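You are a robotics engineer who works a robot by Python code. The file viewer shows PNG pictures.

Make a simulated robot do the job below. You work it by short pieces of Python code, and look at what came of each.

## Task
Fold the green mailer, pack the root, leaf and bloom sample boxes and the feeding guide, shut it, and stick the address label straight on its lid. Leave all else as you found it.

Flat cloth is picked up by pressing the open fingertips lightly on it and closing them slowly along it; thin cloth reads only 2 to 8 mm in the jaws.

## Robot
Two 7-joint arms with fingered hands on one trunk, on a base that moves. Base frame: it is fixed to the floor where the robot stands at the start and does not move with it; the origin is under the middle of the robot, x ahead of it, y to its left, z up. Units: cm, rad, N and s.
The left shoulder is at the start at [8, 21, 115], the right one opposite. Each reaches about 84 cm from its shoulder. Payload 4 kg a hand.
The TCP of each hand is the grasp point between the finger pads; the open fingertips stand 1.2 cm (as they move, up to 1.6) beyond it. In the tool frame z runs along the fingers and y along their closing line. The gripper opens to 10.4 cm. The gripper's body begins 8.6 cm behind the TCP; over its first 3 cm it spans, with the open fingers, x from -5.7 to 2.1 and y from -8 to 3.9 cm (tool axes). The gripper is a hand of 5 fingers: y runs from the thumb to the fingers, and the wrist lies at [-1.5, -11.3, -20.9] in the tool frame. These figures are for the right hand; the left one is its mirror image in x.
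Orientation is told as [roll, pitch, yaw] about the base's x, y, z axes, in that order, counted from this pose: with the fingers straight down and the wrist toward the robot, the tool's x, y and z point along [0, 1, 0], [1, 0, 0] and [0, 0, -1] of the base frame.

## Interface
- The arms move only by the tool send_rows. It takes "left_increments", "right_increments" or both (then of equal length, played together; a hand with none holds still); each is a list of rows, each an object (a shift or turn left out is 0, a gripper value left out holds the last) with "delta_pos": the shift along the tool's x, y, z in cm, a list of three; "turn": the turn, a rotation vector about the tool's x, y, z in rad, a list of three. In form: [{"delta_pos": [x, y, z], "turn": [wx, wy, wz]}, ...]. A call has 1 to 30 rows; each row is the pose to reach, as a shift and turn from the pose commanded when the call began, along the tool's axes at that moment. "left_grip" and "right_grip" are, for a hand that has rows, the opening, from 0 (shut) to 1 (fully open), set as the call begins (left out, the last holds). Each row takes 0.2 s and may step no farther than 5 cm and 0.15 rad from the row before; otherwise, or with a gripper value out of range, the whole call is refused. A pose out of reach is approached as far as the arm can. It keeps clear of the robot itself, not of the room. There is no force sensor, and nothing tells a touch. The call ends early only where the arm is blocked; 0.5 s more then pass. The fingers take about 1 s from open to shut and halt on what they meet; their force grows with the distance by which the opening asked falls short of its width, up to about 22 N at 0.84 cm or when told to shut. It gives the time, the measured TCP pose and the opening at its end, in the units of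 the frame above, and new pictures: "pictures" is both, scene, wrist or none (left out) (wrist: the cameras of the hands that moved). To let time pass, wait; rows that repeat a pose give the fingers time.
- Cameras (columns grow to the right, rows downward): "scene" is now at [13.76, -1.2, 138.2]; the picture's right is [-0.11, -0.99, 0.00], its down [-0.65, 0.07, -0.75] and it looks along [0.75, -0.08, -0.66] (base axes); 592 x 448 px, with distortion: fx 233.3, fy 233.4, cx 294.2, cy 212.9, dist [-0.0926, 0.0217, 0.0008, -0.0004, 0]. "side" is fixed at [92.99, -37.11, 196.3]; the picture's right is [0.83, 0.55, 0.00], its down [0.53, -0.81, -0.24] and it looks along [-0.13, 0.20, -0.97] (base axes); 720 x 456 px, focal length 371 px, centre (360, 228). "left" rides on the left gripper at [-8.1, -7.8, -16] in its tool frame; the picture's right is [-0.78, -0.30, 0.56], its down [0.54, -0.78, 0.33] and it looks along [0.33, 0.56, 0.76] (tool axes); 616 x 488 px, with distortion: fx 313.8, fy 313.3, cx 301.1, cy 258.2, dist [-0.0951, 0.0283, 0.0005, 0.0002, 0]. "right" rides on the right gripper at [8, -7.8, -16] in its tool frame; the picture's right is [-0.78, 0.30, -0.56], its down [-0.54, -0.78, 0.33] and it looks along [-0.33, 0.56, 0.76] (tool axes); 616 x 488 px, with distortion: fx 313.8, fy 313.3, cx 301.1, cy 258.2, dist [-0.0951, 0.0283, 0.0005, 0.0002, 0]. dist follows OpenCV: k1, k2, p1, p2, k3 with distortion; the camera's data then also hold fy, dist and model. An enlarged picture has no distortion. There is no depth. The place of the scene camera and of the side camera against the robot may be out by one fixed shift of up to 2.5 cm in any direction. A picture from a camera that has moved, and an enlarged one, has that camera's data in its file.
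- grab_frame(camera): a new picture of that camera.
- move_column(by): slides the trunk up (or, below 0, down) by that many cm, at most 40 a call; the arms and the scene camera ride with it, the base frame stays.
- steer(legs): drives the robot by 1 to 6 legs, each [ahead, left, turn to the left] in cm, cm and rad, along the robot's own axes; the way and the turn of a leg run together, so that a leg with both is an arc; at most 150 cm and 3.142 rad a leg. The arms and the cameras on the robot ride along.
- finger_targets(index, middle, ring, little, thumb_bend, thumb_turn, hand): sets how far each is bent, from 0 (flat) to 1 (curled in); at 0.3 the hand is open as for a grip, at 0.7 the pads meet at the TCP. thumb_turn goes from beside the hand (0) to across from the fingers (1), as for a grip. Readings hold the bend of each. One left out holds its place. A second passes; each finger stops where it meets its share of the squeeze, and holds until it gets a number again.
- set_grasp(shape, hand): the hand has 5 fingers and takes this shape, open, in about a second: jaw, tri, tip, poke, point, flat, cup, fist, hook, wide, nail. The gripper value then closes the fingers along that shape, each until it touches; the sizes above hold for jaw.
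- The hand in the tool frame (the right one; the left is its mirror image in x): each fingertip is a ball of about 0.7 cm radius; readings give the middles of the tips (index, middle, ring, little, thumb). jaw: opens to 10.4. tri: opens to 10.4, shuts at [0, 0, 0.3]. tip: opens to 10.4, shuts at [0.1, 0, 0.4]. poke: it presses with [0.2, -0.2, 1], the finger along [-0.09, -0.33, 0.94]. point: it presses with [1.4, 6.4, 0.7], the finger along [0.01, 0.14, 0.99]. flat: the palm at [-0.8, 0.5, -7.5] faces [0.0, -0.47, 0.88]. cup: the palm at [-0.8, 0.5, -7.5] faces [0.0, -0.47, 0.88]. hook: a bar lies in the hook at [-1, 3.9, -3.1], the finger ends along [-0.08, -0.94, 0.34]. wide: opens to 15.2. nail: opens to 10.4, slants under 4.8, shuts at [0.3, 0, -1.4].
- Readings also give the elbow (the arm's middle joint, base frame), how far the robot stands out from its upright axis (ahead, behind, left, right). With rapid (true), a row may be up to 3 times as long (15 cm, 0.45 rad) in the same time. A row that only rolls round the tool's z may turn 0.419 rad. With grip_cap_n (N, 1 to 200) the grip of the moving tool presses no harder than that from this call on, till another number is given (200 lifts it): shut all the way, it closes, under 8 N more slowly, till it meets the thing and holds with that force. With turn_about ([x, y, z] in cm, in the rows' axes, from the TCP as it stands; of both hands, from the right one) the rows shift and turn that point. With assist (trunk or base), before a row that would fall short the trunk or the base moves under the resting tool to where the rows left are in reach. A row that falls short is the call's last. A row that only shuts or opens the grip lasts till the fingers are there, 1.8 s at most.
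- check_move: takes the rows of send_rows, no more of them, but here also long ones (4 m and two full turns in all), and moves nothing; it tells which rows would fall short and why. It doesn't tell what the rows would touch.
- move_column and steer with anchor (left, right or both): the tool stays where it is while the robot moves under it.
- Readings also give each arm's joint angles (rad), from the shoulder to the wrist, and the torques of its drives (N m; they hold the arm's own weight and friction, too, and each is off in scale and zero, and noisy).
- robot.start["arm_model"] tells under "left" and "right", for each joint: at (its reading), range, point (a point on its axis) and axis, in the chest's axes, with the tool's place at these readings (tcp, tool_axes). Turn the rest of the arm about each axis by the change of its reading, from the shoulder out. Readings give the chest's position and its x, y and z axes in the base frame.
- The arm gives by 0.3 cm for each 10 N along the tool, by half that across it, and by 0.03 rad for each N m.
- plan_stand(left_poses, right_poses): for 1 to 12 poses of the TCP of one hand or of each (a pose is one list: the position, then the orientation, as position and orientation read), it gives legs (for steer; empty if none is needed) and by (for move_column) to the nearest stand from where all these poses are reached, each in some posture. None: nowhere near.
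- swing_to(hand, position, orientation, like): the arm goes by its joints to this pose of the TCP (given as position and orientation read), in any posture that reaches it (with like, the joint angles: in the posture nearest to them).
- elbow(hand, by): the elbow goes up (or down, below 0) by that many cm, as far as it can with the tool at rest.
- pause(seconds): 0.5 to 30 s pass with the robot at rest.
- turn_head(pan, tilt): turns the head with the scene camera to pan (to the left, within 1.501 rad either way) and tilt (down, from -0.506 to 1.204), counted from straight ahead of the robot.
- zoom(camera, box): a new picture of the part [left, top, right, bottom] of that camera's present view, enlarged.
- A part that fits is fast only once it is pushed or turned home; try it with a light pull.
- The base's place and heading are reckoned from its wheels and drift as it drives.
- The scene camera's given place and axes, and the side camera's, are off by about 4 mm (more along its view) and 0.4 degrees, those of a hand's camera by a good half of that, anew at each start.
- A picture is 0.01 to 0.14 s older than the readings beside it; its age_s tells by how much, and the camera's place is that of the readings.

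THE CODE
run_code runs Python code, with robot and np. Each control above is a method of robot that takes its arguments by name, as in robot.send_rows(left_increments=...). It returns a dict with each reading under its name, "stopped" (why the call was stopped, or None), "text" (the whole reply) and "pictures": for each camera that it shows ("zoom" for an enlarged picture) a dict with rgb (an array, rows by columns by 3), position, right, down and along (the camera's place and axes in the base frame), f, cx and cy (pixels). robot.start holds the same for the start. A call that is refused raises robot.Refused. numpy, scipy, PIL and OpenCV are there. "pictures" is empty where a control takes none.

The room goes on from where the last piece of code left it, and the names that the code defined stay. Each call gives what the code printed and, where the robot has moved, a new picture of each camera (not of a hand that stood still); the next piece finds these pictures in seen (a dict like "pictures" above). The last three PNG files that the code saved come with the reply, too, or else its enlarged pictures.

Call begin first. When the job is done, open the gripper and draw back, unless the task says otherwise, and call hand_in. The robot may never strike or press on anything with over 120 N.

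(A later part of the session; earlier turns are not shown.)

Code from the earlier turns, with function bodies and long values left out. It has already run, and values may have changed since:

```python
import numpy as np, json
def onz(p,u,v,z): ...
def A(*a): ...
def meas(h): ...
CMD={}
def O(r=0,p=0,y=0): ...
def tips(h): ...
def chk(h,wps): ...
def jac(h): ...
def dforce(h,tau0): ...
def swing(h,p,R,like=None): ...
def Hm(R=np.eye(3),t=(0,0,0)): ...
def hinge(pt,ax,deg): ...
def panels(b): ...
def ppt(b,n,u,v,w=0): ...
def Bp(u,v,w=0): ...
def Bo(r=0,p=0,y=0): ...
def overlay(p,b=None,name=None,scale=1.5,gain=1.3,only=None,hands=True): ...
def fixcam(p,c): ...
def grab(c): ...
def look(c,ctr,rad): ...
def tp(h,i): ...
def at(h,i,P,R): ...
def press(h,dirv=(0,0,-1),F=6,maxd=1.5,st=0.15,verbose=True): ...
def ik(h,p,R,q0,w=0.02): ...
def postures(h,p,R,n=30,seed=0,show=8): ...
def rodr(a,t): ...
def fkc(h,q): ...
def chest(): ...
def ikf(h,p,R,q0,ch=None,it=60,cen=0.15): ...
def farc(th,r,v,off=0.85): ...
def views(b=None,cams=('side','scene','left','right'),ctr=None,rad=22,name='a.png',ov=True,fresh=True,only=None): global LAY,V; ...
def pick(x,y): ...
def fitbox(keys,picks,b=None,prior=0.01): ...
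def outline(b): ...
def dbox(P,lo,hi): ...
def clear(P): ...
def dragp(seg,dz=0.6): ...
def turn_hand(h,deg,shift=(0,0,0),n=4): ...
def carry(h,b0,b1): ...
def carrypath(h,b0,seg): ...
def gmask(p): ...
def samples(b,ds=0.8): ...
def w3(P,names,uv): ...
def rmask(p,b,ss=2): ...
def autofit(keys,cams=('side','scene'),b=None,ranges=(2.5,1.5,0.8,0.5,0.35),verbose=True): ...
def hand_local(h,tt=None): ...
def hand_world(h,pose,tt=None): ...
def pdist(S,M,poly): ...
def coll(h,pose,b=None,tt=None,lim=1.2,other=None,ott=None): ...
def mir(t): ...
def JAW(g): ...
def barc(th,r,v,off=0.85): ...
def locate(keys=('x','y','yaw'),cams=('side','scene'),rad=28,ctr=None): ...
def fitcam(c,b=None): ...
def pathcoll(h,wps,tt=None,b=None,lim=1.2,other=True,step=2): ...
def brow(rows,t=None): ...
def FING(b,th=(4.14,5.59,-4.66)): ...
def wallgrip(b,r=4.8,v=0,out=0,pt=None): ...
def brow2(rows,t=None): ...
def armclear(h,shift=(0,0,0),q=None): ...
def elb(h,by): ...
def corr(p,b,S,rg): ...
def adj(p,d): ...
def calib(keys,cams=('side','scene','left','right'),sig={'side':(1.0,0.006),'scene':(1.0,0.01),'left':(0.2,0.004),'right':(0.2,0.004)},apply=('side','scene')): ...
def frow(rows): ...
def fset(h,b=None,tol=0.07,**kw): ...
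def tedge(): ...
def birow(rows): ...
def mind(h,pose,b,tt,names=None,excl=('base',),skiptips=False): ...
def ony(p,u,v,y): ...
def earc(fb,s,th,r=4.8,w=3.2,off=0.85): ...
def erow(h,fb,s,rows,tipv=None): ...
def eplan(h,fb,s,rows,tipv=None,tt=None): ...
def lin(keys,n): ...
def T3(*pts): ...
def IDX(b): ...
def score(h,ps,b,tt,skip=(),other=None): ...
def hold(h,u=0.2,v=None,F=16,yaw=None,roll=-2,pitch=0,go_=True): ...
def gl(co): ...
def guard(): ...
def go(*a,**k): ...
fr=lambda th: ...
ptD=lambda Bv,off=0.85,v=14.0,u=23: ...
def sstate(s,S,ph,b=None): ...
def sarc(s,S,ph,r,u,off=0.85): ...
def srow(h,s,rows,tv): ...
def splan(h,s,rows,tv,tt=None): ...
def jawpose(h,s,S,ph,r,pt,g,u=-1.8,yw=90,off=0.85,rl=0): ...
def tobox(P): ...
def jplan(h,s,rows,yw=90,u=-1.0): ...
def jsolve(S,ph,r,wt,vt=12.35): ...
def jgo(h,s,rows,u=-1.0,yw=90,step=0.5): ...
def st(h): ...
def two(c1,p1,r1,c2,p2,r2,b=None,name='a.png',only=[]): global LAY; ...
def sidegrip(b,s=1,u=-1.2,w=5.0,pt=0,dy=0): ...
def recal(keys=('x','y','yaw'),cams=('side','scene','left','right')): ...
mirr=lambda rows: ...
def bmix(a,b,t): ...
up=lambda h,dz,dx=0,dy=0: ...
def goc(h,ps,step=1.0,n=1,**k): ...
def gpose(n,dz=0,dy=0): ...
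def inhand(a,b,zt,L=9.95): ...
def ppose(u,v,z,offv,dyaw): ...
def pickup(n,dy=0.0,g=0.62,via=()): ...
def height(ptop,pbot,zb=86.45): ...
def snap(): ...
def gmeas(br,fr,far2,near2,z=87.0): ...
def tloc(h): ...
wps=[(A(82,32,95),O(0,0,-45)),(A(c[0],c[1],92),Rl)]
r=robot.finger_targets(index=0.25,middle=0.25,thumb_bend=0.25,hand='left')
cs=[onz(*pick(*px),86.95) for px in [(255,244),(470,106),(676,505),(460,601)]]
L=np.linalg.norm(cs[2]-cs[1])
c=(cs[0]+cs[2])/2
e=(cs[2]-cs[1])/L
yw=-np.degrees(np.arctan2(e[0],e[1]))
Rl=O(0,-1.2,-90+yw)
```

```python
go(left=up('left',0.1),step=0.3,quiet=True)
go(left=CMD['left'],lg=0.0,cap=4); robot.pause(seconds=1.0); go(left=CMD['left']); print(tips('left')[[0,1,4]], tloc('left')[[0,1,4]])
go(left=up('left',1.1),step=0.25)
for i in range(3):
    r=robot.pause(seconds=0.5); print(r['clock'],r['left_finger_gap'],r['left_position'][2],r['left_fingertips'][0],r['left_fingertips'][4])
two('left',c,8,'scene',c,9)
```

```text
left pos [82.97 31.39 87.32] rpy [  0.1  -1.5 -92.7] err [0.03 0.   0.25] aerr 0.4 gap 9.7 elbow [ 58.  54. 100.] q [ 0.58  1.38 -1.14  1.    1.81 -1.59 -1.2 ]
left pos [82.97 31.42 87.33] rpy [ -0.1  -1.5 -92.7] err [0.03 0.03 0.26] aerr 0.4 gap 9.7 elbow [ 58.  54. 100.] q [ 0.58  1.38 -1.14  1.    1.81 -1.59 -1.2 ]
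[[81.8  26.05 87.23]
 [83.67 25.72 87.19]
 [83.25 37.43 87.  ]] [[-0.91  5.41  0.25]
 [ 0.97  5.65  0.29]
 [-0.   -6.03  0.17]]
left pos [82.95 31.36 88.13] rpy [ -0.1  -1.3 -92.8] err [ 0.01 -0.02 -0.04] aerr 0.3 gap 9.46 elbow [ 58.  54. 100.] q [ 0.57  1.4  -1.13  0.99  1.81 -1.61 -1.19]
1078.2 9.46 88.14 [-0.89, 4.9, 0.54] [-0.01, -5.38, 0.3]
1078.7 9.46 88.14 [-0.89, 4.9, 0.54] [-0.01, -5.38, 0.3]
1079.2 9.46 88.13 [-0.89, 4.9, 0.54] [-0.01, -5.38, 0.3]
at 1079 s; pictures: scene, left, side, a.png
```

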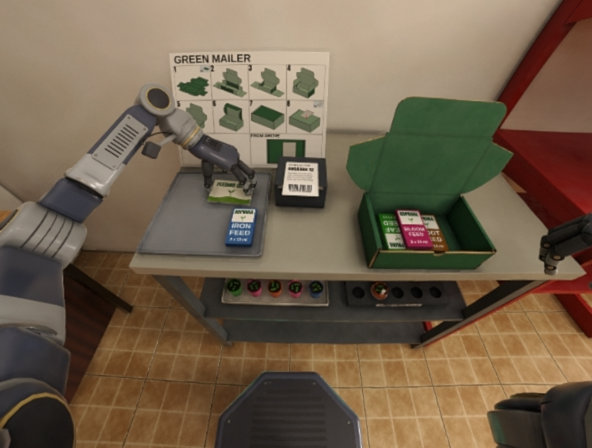

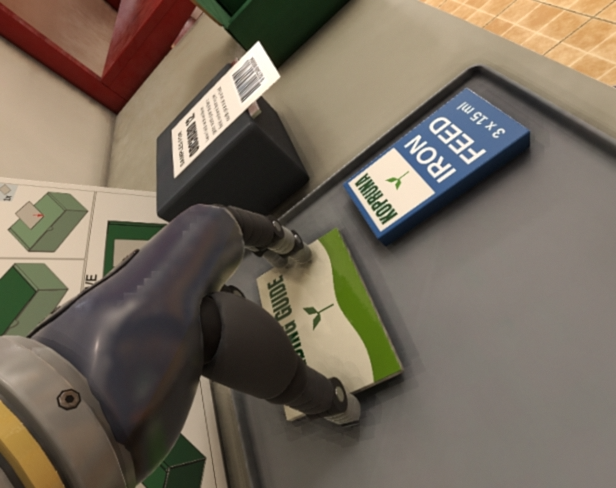

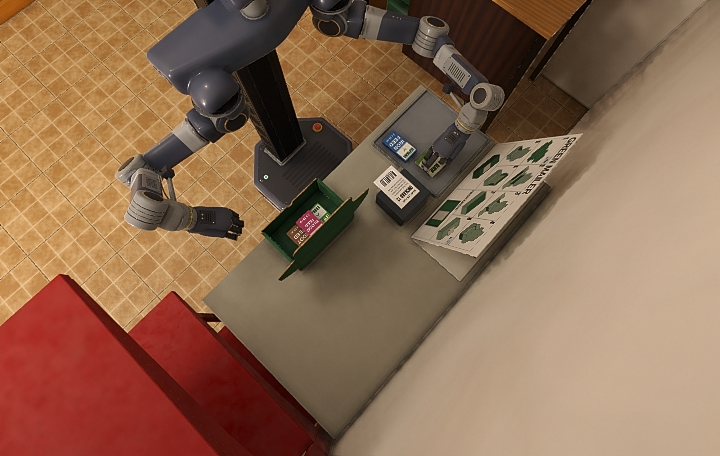

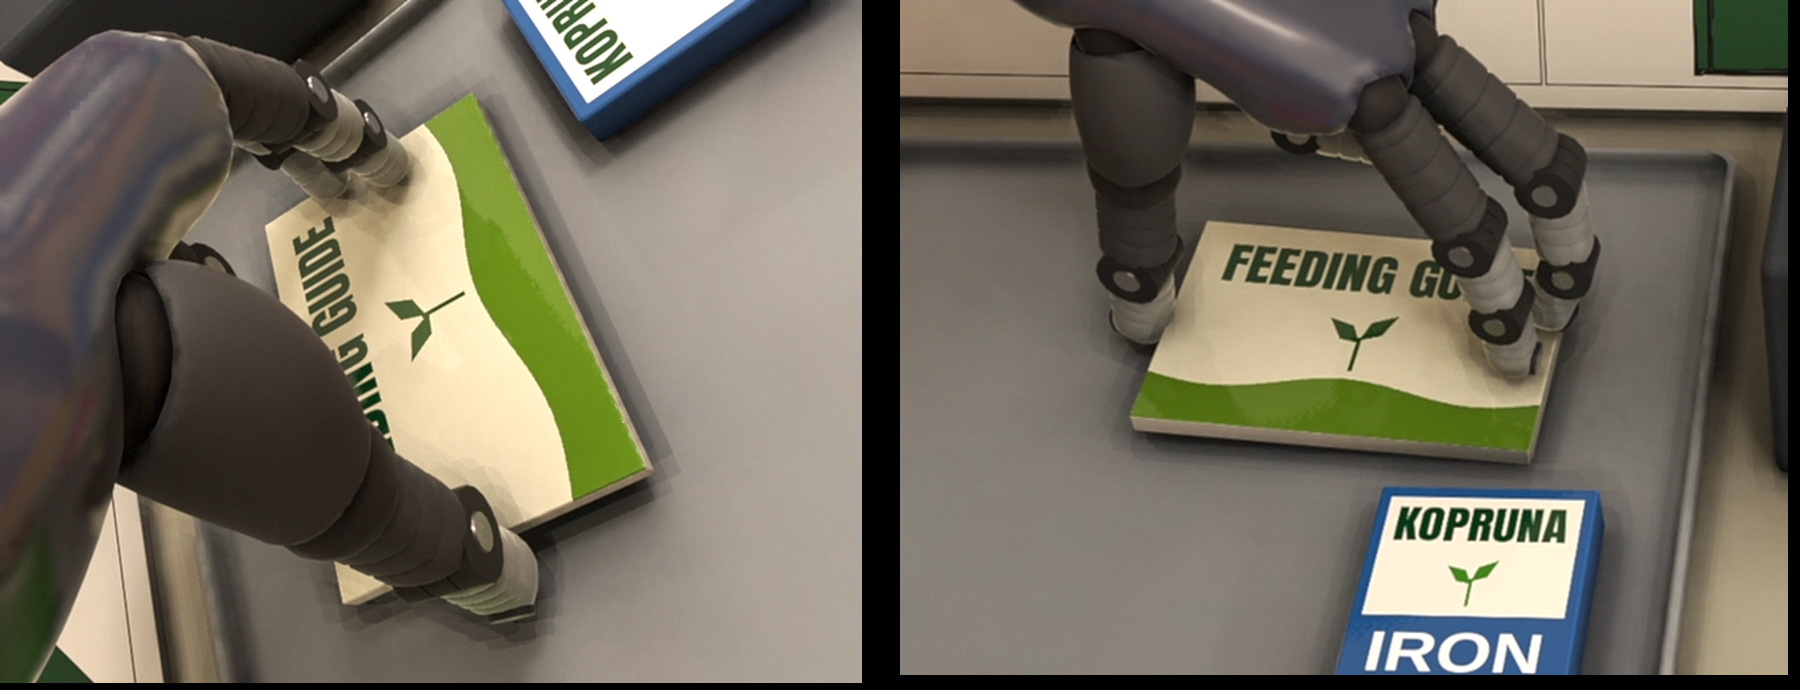

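```python
go(left=up('left',-0.55),step=0.25)
r=robot.finger_targets(index=0.27,middle=0.27,thumb_bend=0.27,hand='left'); print(r['left_bend'],r['left_fingertips'],r['left_finger_gap'])
go(left=up('left',1.5),step=0.7)
two('left',c,8,'scene',c,9)
```

```text
left pos [82.91 31.32 87.93] rpy [  0.2  -1.4 -92.8] err [-0.03 -0.06  0.31] aerr 0.4 gap 9.31 elbow [ 58.  54. 100.] q [ 0.57  1.39 -1.13  1.    1.81 -1.6  -1.19]
[0.36, 0.3, 1.0, 1.0, 0.35, 0.98] [[-0.91, 5.13, 0.41], [0.9, 5.92, 0.22], [2.51, -0.55, -6.16], [3.72, -0.72, -6.81], [0.11, -5.68, 0.26]] 9.3
left pos [82.95 31.45 89.21] rpy [ -0.1  -1.1 -92.8] err [0.01 0.07 0.09] aerr 0.3 gap 9.73 elbow [ 58.  54. 101.] q [ 0.57  1.42 -1.13  0.99  1.83 -1.61 -1.18]
at 1083 s; pictures: scene, left, side, a.png
```

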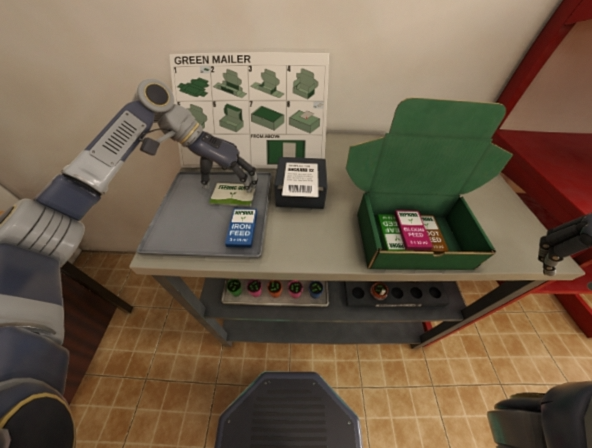

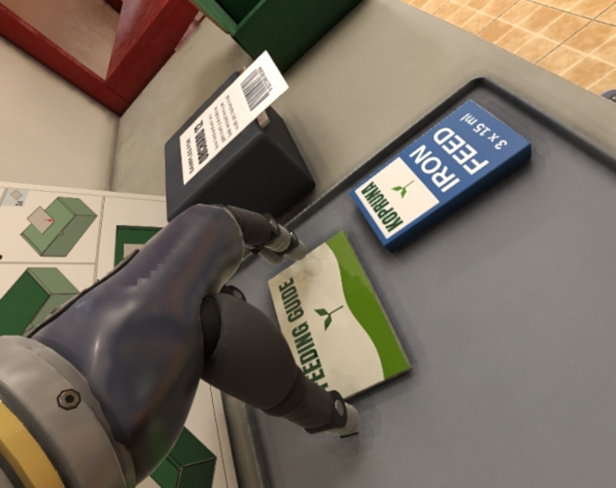

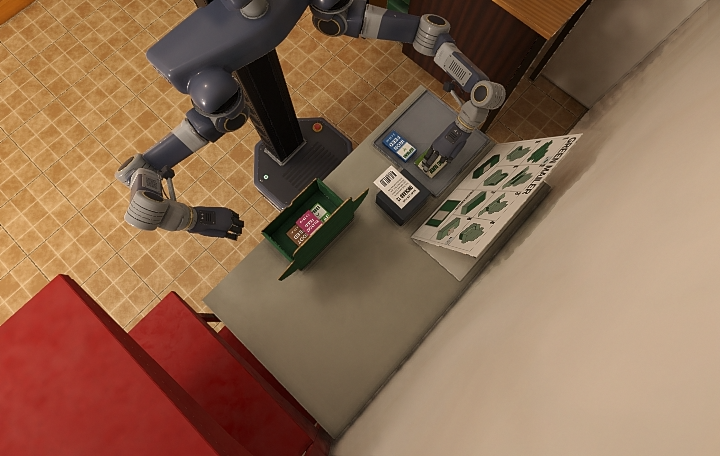

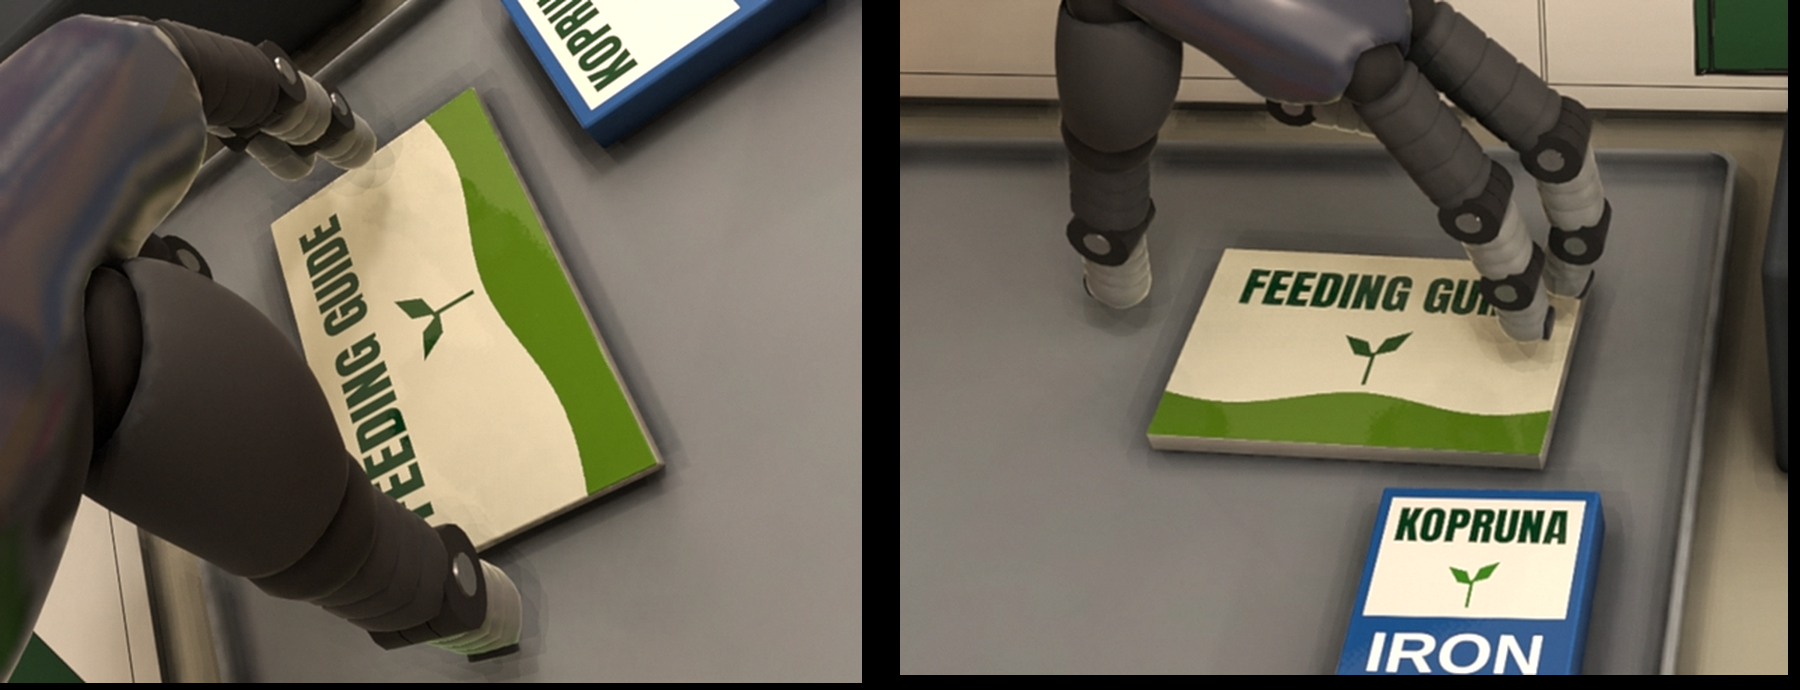

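```python
cs=[onz(*pick(*px),86.95) for px in [(271,226),(471,88),(657,461),(480,549)]]
L=np.linalg.norm(cs[2]-cs[1]); c=(cs[0]+cs[2])/2; e=(cs[2]-cs[1])/L; yw=-np.degrees(np.arctan2(e[0],e[1])); print(c,L,yw)
go(left=CMD['left'],lg=1.0,cap=200,quiet=True)
r=robot.finger_targets(index=0.26,middle=0.26,thumb_bend=0.26,hand='left'); print(r['left_bend'],r['left_fingertips'],r['left_finger_gap'])
Rl=O(0,-0.2,-90+yw)
goc('left',(A(c[0],c[1]+0.2,88.2),Rl))
print(tips('left')[[0,1,4]].round(2).tolist())
p=CMD['left'][0].copy(); p[2]=87.25
go(left=(p.copy(),Rl),step=0.3); print(tips('left')[[0,1,4]].round(2).tolist())
go(left=CMD['left'],lg=0.0,cap=4); robot.pause(seconds=1.0); go(left=CMD['left']); print(tips('left')[[0,1,4]].round(2).tolist(), tloc('left')[[0,1,4]].round(2).tolist())
p[2]=86.7
go(left=(p.copy(),Rl),step=0.2); print(tips('left')[[0,1,4]].round(2).tolist(), tloc('left')[[0,1,4]].round(2).tolist())
two('left',c,8,'scene',c,9)
```

```text
[82.83 31.13 86.95] 10.334996780973132 -2.6941931147300218
[0.28, 0.26, 0.95, 0.96, 0.29, 0.97] [[-0.54, 6.08, 0.2], [1.17, 6.44, 0.32], [2.51, -0.7, -5.5], [3.59, -0.87, -6.23], [0.05, -6.33, 0.0]] 10.86
left at [83.09 31.3  88.05] want [82.83 31.33 88.2 ]
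[[82.25, 25.26, 87.87], [83.94, 24.81, 87.75], [83.45, 37.62, 88.03]]
left pos [82.95 31.47 87.4 ] rpy [ -0.1  -0.2 -92.8] err [-0.09  0.06  0.15] aerr 0.1 gap 11.52 elbow [ 58.  54. 100.] q [ 0.57  1.39 -1.15  0.99  1.8  -1.59 -1.2 ]
[[81.89, 24.87, 87.45], [83.68, 24.82, 87.08], [83.31, 37.79, 87.37]]
left pos [82.97 31.34 87.53] rpy [ -0.1  -0.5 -92.7] err [-0.07 -0.07  0.28] aerr 0.3 gap 9.26 elbow [ 58.  54. 100.] q [ 0.57  1.39 -1.15  0.99  1.8  -1.59 -1.2 ]
left pos [83.06 31.46 87.53] rpy [ -0.1   0.1 -92.7] err [0.02 0.05 0.28] aerr 0.3 gap 9.66 elbow [ 58.  54. 101.] q [ 0.56  1.39 -1.15  0.99  1.8  -1.6  -1.2 ]
[[81.88, 26.08, 87.22], [83.72, 25.84, 87.24], [83.32, 37.34, 87.32]] [[-0.93, 5.43, 0.3], [0.92, 5.59, 0.28], [-0.02, -5.88, 0.22]]
left pos [83.07 31.37 87.38] rpy [  0.3  -0.5 -92.7] err [ 0.03 -0.04  0.68] aerr 0.4 gap 9.7 elbow [ 58.  54. 100.] q [ 0.57  1.39 -1.15  1.    1.79 -1.59 -1.2 ]
[[81.88, 25.99, 87.12], [83.72, 25.74, 87.15], [83.34, 37.35, 87.13]] [[-0.93, 5.43, 0.3], [0.92, 5.59, 0.28], [-0.01, -5.99, 0.2]]
at 1090 s; pictures: scene, left, side, a.png
```

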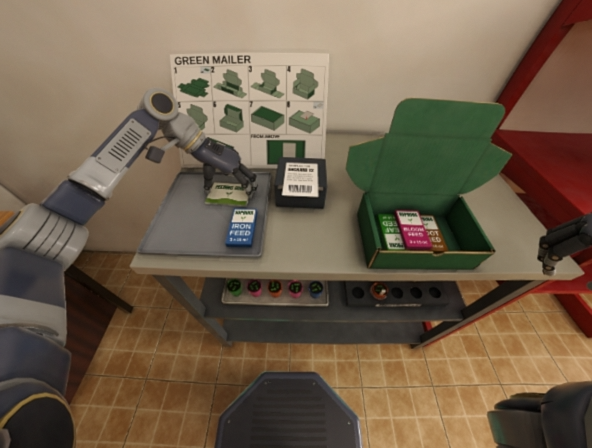

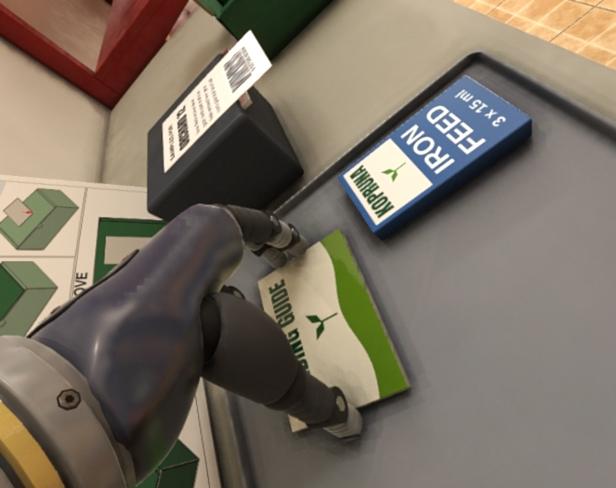

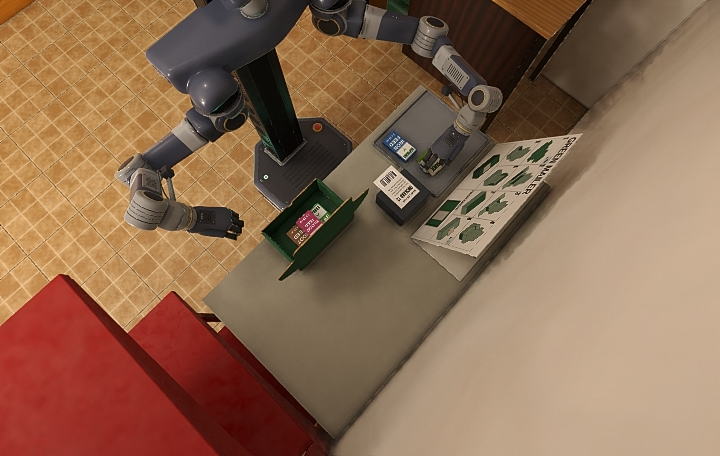

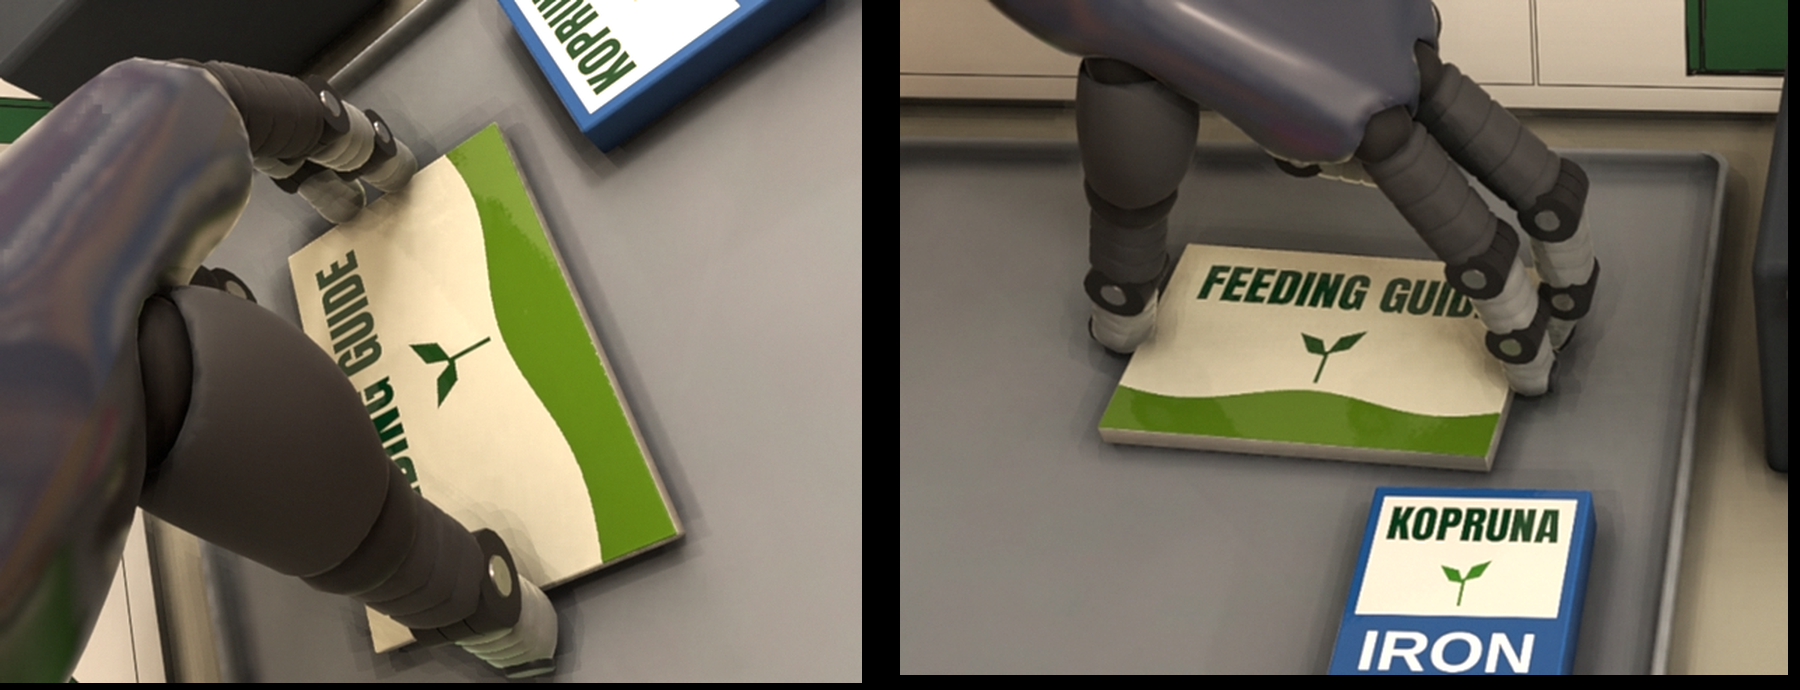

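```python
go(left=up('left',1.6),step=0.25)
for i in range(3):
    r=robot.pause(seconds=0.5); print(r['clock'],r['left_finger_gap'],r['left_position'][2],r['left_fingertips'][0],r['left_fingertips'][1],r['left_fingertips'][4])
two('left',c,8,'scene',c,9)
```

```text
left pos [83.02 31.5  88.34] rpy [  0.1  -0.2 -92.6] err [-0.01  0.08  0.04] aerr 0.1 gap 8.75 elbow [ 58.  54. 101.] q [ 0.56  1.41 -1.13  0.99  1.8  -1.61 -1.19]
1092.7 6.34 88.33 [-0.75, 3.52, 0.43] [0.88, 3.84, 0.47] [0.04, -3.98, 0.33]
1093.5 4.09 88.33 [-0.95, 2.36, 0.41] [0.88, 2.63, 0.4] [0.08, -3.09, 0.32]
1094.3 1.4 88.32 [-0.93, 1.09, 0.35] [0.94, 1.3, 0.44] [0.03, -1.77, 0.27]
at 1095 s; pictures: scene, left, side, a.png
```

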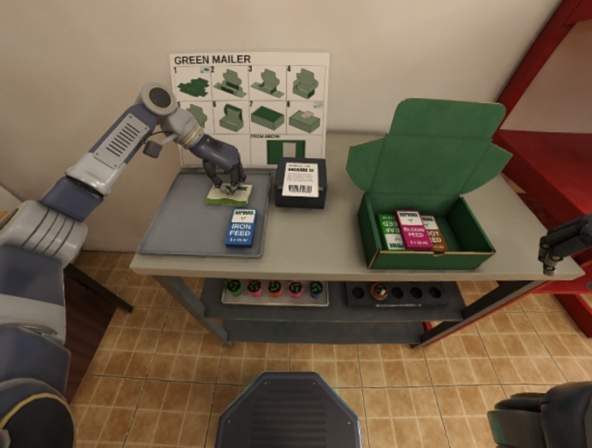

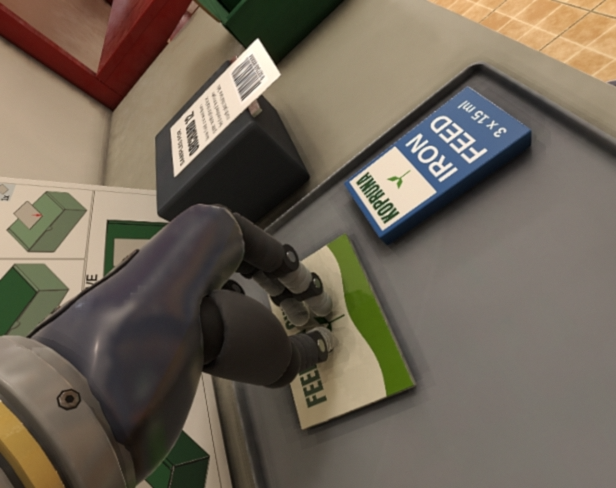

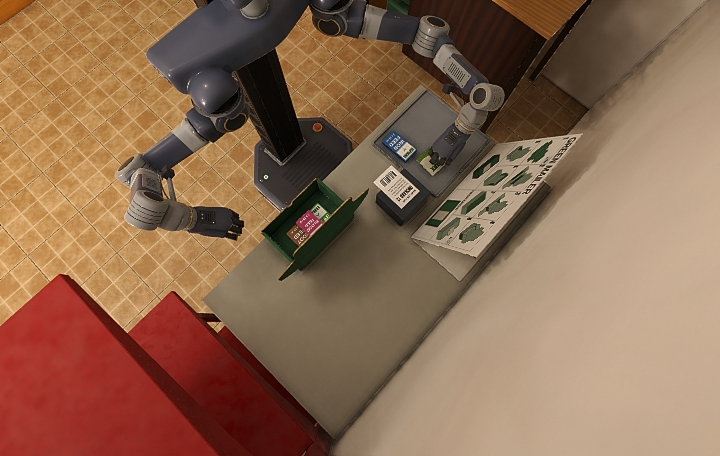

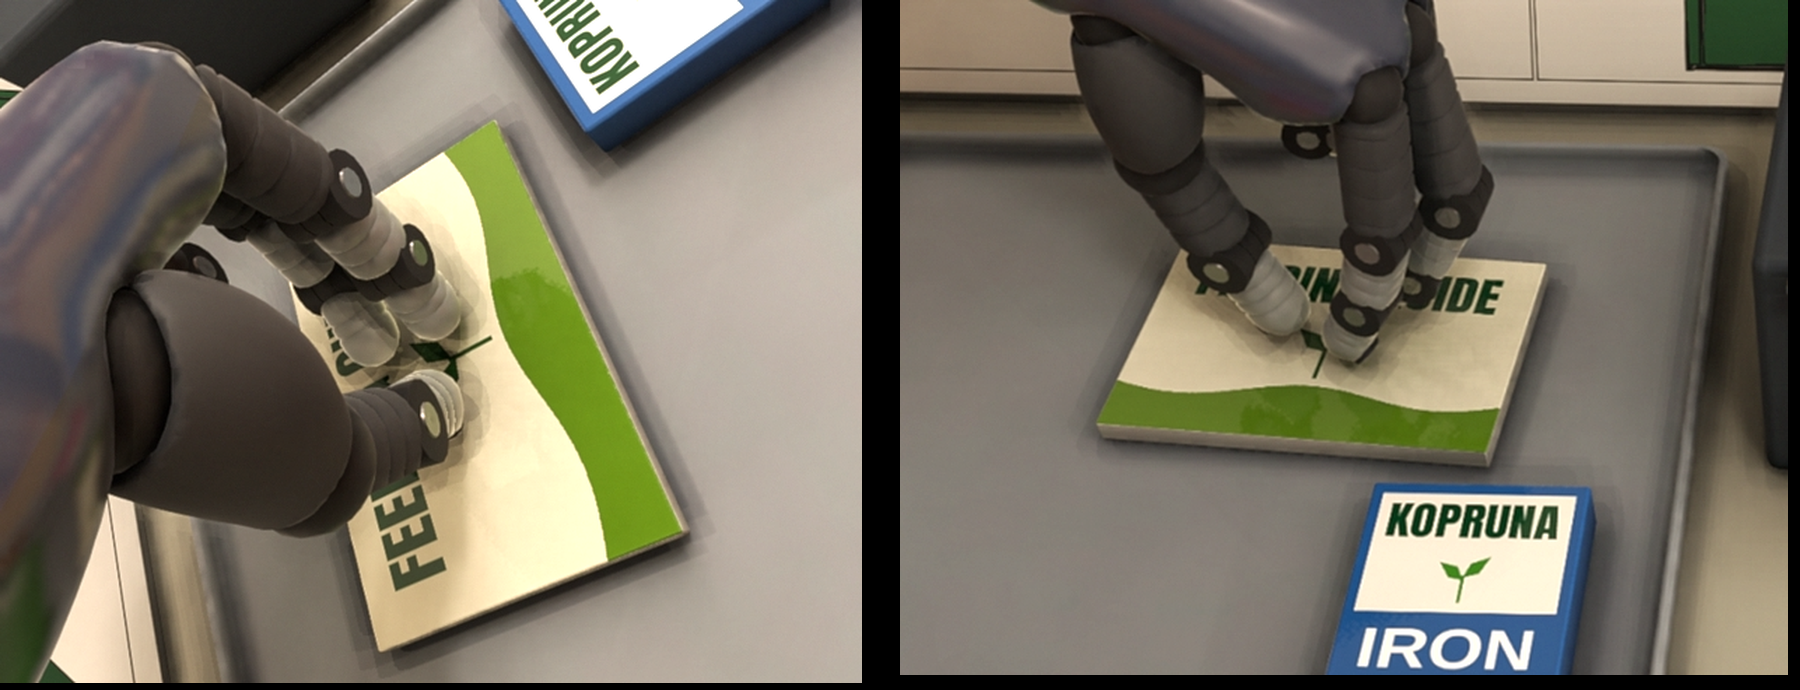

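```python
go(left=up('left',6,dy=7),step=2,lg=1.0,cap=200)
two('left',A(82,42,87),11,'scene',A(82,42,87),13)
```

```text
left pos [83.05 38.46 94.35] rpy [  0.1  -0.3 -92.6] err [0.01 0.04 0.05] aerr 0.2 gap 9.74 elbow [ 57.  56. 104.] q [ 0.63  1.53 -1.07  0.86  1.86 -1.78 -1.28]
at 1098 s; pictures: scene, left, side, a.png
```

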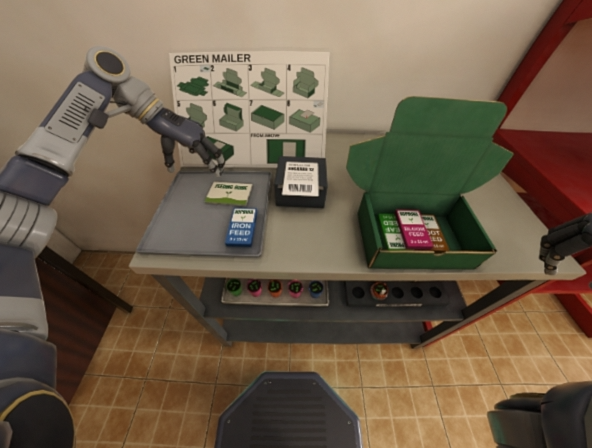

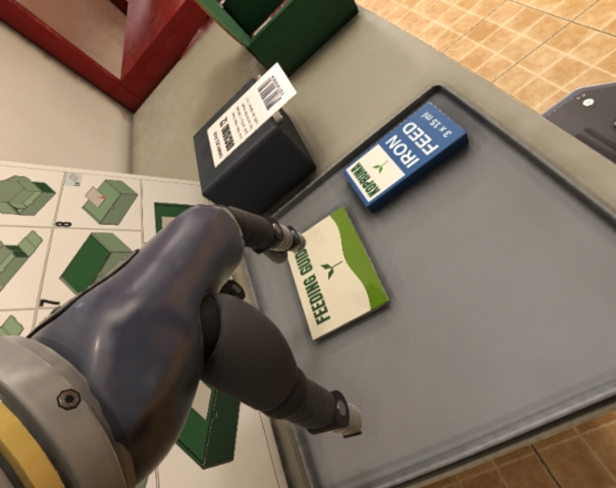

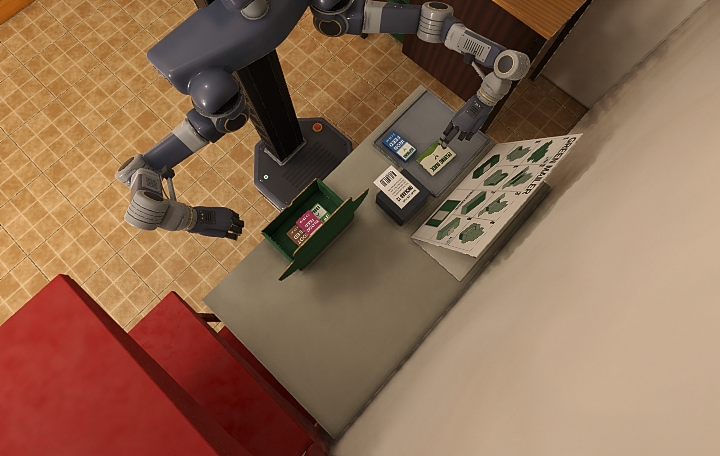

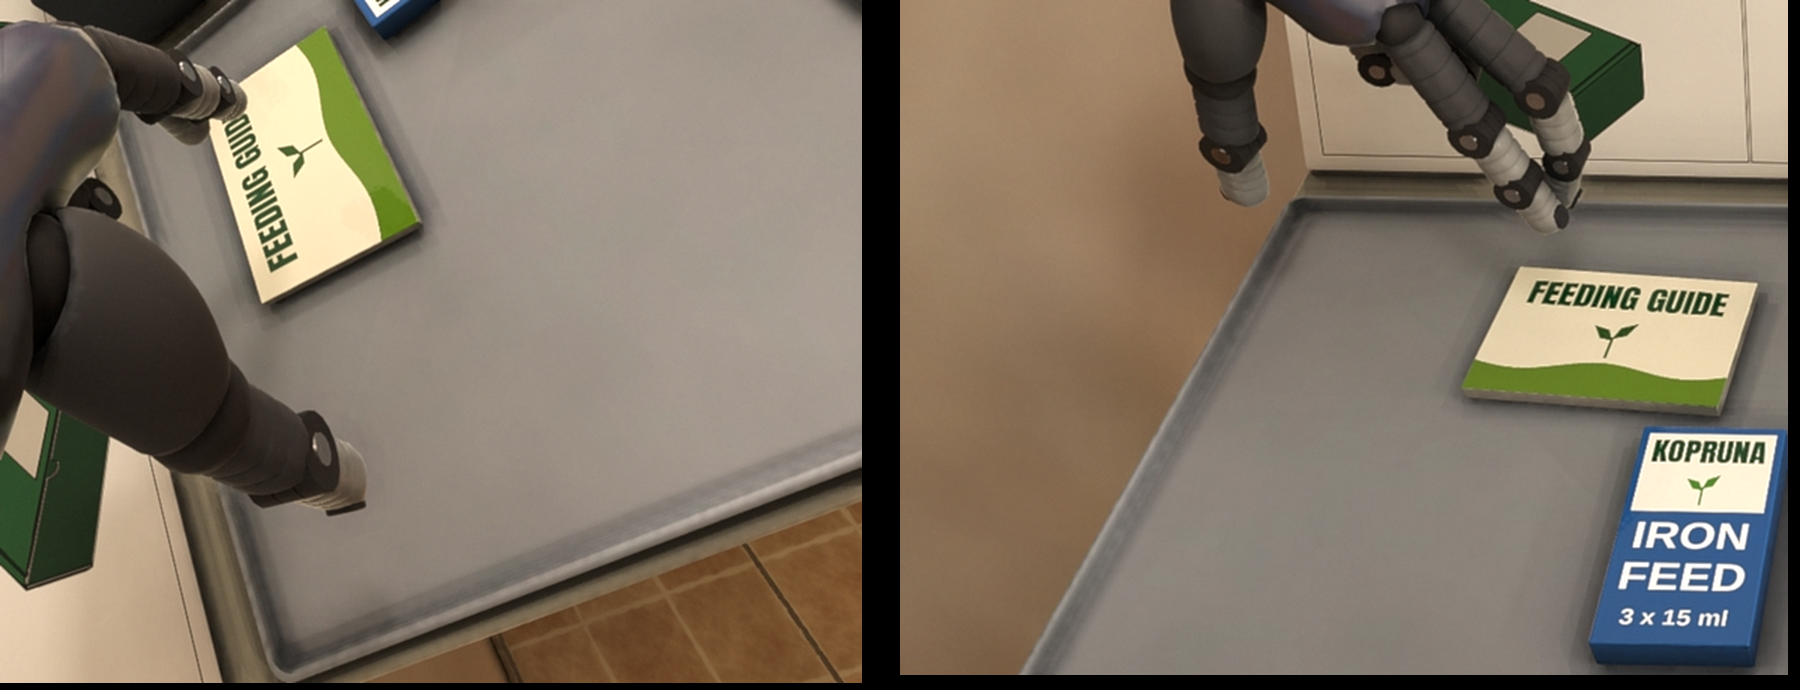

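```python
print(T3((285,673),(1294,202)))
for z in (87.0,87.3,87.6):
    print(z,[onz(*pick(*p_),z).round(2).tolist() for p_ in [(320,663),(570,566),(855,459),(1285,215),(1160,436),(1028,670)]])
print('table edge',[onz(*pick(*p_),86.2).round(2).tolist() for p_ in [(480,640),(850,503),(1306,178)]])
cs=[onz(*pick(*px),86.95) for px in [(324,29),(418,221),(263,301)]]; print(cs)
print(T3((418,221),(1462,388)),T3((263,301),(1521,267)),T3((324,29),(1718,406)))
two('left',A(88,48,87),3,'scene',A(89,23,87),3.5)
```

```text
(array([91.  , 48.31, 87.14]), np.float64(0.13))
87.0 [[89.55, 48.49, 87.0], [80.76, 48.57, 87.0], [73.22, 48.7, 87.0], [90.4, 48.49, 87.0], [76.85, 48.58, 87.0], [66.07, 48.64, 87.0]]
87.3 [[89.37, 48.47, 87.3], [80.69, 48.55, 87.3], [73.25, 48.68, 87.3], [90.03, 48.24, 87.3], [76.58, 48.33, 87.3], [65.88, 48.39, 87.3]]
87.6 [[89.19, 48.45, 87.6], [80.62, 48.52, 87.6], [73.27, 48.65, 87.6], [89.67, 48.0, 87.6], [76.32, 48.09, 87.6], [65.7, 48.14, 87.6]]
table edge [[84.47, 49.46, 86.2], [73.9, 49.53, 86.2], [94.13, 49.12, 86.2]]
[array([78.63, 27.39, 86.95]), array([79.45, 37.59, 86.95]), array([86.68, 36.95, 86.95])]
(array([79.53, 37.53, 87.02]), np.float64(0.12)) (array([86.76, 36.9 , 87.09]), np.float64(0.16)) (array([78.8 , 27.12, 86.85]), np.float64(0.2))
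at 1102 s; pictures: a.png
```

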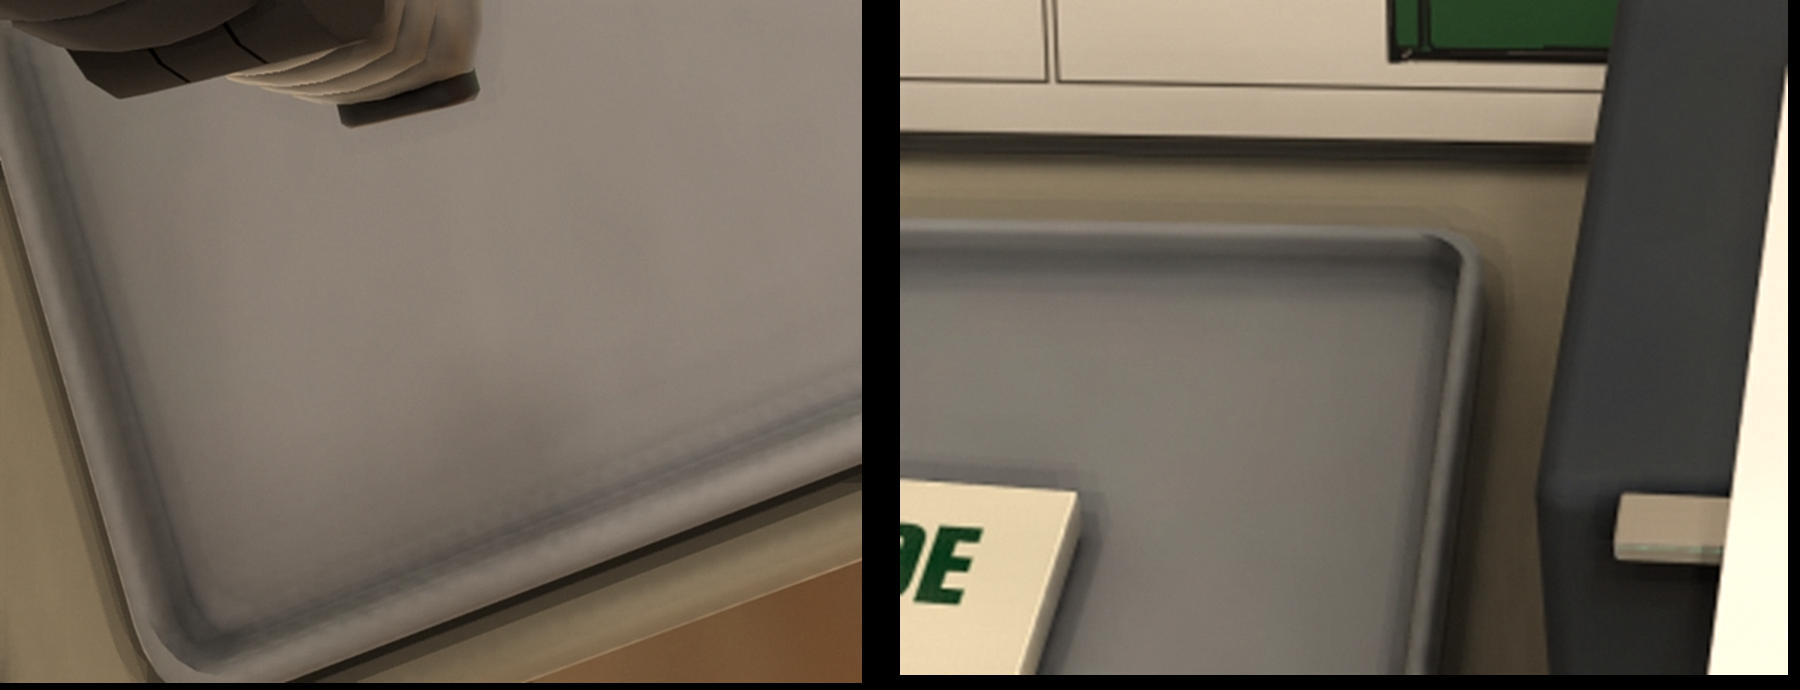

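```python
c=(cs[0]+cs[2])/2; e=(cs[1]-cs[0]); yw=-np.degrees(np.arctan2(e[0],e[1])); print(c,yw)
r=robot.finger_targets(index=0.26,middle=0.26,thumb_bend=0.26,hand='left')
Rl=O(0,-1.6,-90+yw)
go(left=(A(c[0],c[1]+0.1,90),Rl),step=2,quiet=True)
goc('left',(A(c[0],c[1]+0.1,88.1),Rl))
print(tips('left')[[0,1,4]].round(2).tolist())
p=CMD['left'][0].copy(); p[2]=87.1
go(left=(p.copy(),Rl),step=0.3); print(tips('left')[[0,1,4]].round(2).tolist())
go(left=CMD['left'],lg=0.87,cap=5); robot.pause(seconds=1.0); go(left=CMD['left']); print(tips('left')[[0,1,4]].round(2).tolist(), tloc('left')[[0,1,4]].round(2).tolist())
p[2]=86.8
go(left=(p.copy(),Rl),step=0.2); print(tips('left')[[0,1,4]].round(2).tolist(), tloc('left')[[0,1,4]].round(2).tolist())
two('left',c,8,'scene',c,9)
```

```text
[82.65 32.17 86.95] -4.607575543258363
left at [82.78 32.3  87.96] want [82.65 32.27 88.1 ]
[[81.69, 26.4, 87.89], [83.26, 25.63, 87.79], [83.42, 38.55, 87.74]]
left pos [82.81 32.29 87.27] rpy [ -0.1  -1.5 -94.8] err [ 0.08 -0.01  0.17] aerr 0.2 gap 11.23 elbow [ 58.  54. 100.] q [ 0.58  1.39 -1.15  0.97  1.83 -1.62 -1.25]
[[81.53, 26.03, 87.31], [83.31, 25.63, 87.1], [83.43, 38.55, 87.05]]
left pos [82.77 32.29 87.32] rpy [  0.   -1.5 -94.9] err [ 0.04 -0.    0.22] aerr 0.3 gap 9.96 elbow [ 58.  54. 100.] q [ 0.58  1.39 -1.15  0.97  1.83 -1.62 -1.25]
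left pos [82.78 32.3  87.35] rpy [  0.   -1.5 -94.9] err [ 0.05 -0.    0.25] aerr 0.3 gap 9.97 elbow [ 58.  55. 100.] q [ 0.58  1.4  -1.15  0.97  1.83 -1.62 -1.25]
[[81.41, 26.62, 87.11], [83.2, 26.55, 87.12], [83.28, 38.2, 87.02]] [[-0.88, 5.76, 0.4], [0.91, 5.68, 0.38], [-0.01, -5.93, 0.17]]
left pos [82.81 32.29 87.31] rpy [  0.1  -1.7 -94.9] err [ 0.08 -0.01  0.51] aerr 0.3 gap 9.97 elbow [ 58.  55. 100.] q [ 0.58  1.39 -1.14  0.97  1.83 -1.62 -1.26]
[[81.45, 26.62, 87.08], [83.1, 26.53, 87.09], [83.31, 38.19, 86.97]] [[-0.88, 5.76, 0.4], [0.78, 5.71, 0.39], [-0.01, -5.93, 0.17]]
at 1111 s; pictures: scene, left, side, a.png
```

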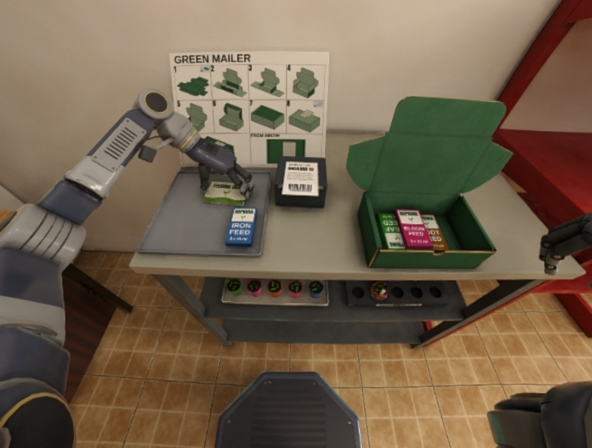

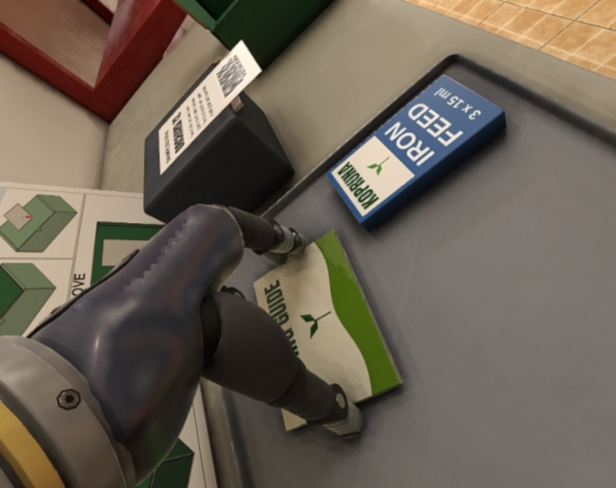

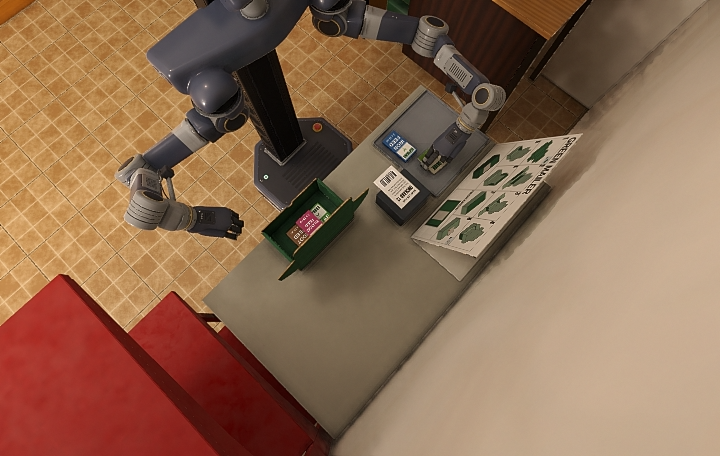

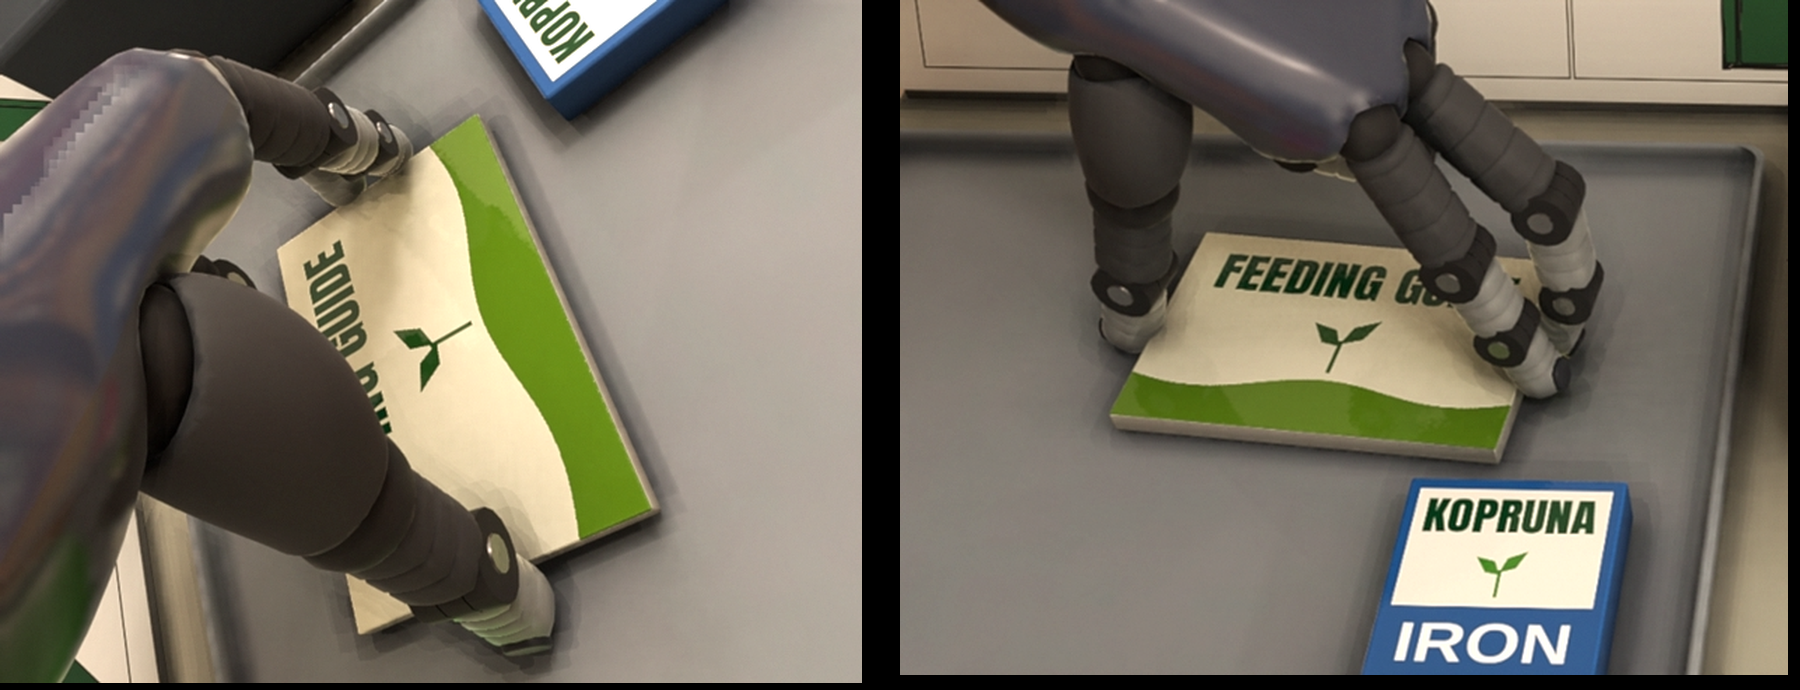

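```python
tf=A(0,5.73,0.39)
Pf=meas('left')[0]+meas('left')[1]@tf; print(Pf)
def gp_(Pf,pch,yaw):
    Rr=O(0,pch,yaw); return (Pf-Rr@tf,Rr)
yaw0=-90+yw
go(left=[gp_(Pf+A(0,0,-0.05),-1.6,yaw0),gp_(Pf+A(0,0,0.1),1.5,yaw0),gp_(Pf+A(0,0,0.2),4.5,yaw0)],step=0.25,astep=0.015)
print(tips('left')[[0,1,4]].round(2).tolist(), tloc('left')[[0,1,4]].round(2).tolist())
two('left',c,8,'scene',c,9)
```

```text
[82.32 26.57 87.09]
left pos [82.83 32.29 88.31] rpy [  0.    4.1 -94.5] err [0.05 0.05 0.19] aerr 0.4 gap 9.6 elbow [ 59.  54. 102.] q [ 0.55  1.45 -1.16  0.99  1.78 -1.64 -1.2 ]
[[81.53, 27.17, 87.37], [83.27, 26.61, 87.47], [83.13, 37.71, 88.48]] [[-0.89, 5.26, 0.56], [0.88, 5.67, 0.43], [-0.13, -5.43, 0.22]]
at 1113 s; pictures: scene, left, side, a.png
```

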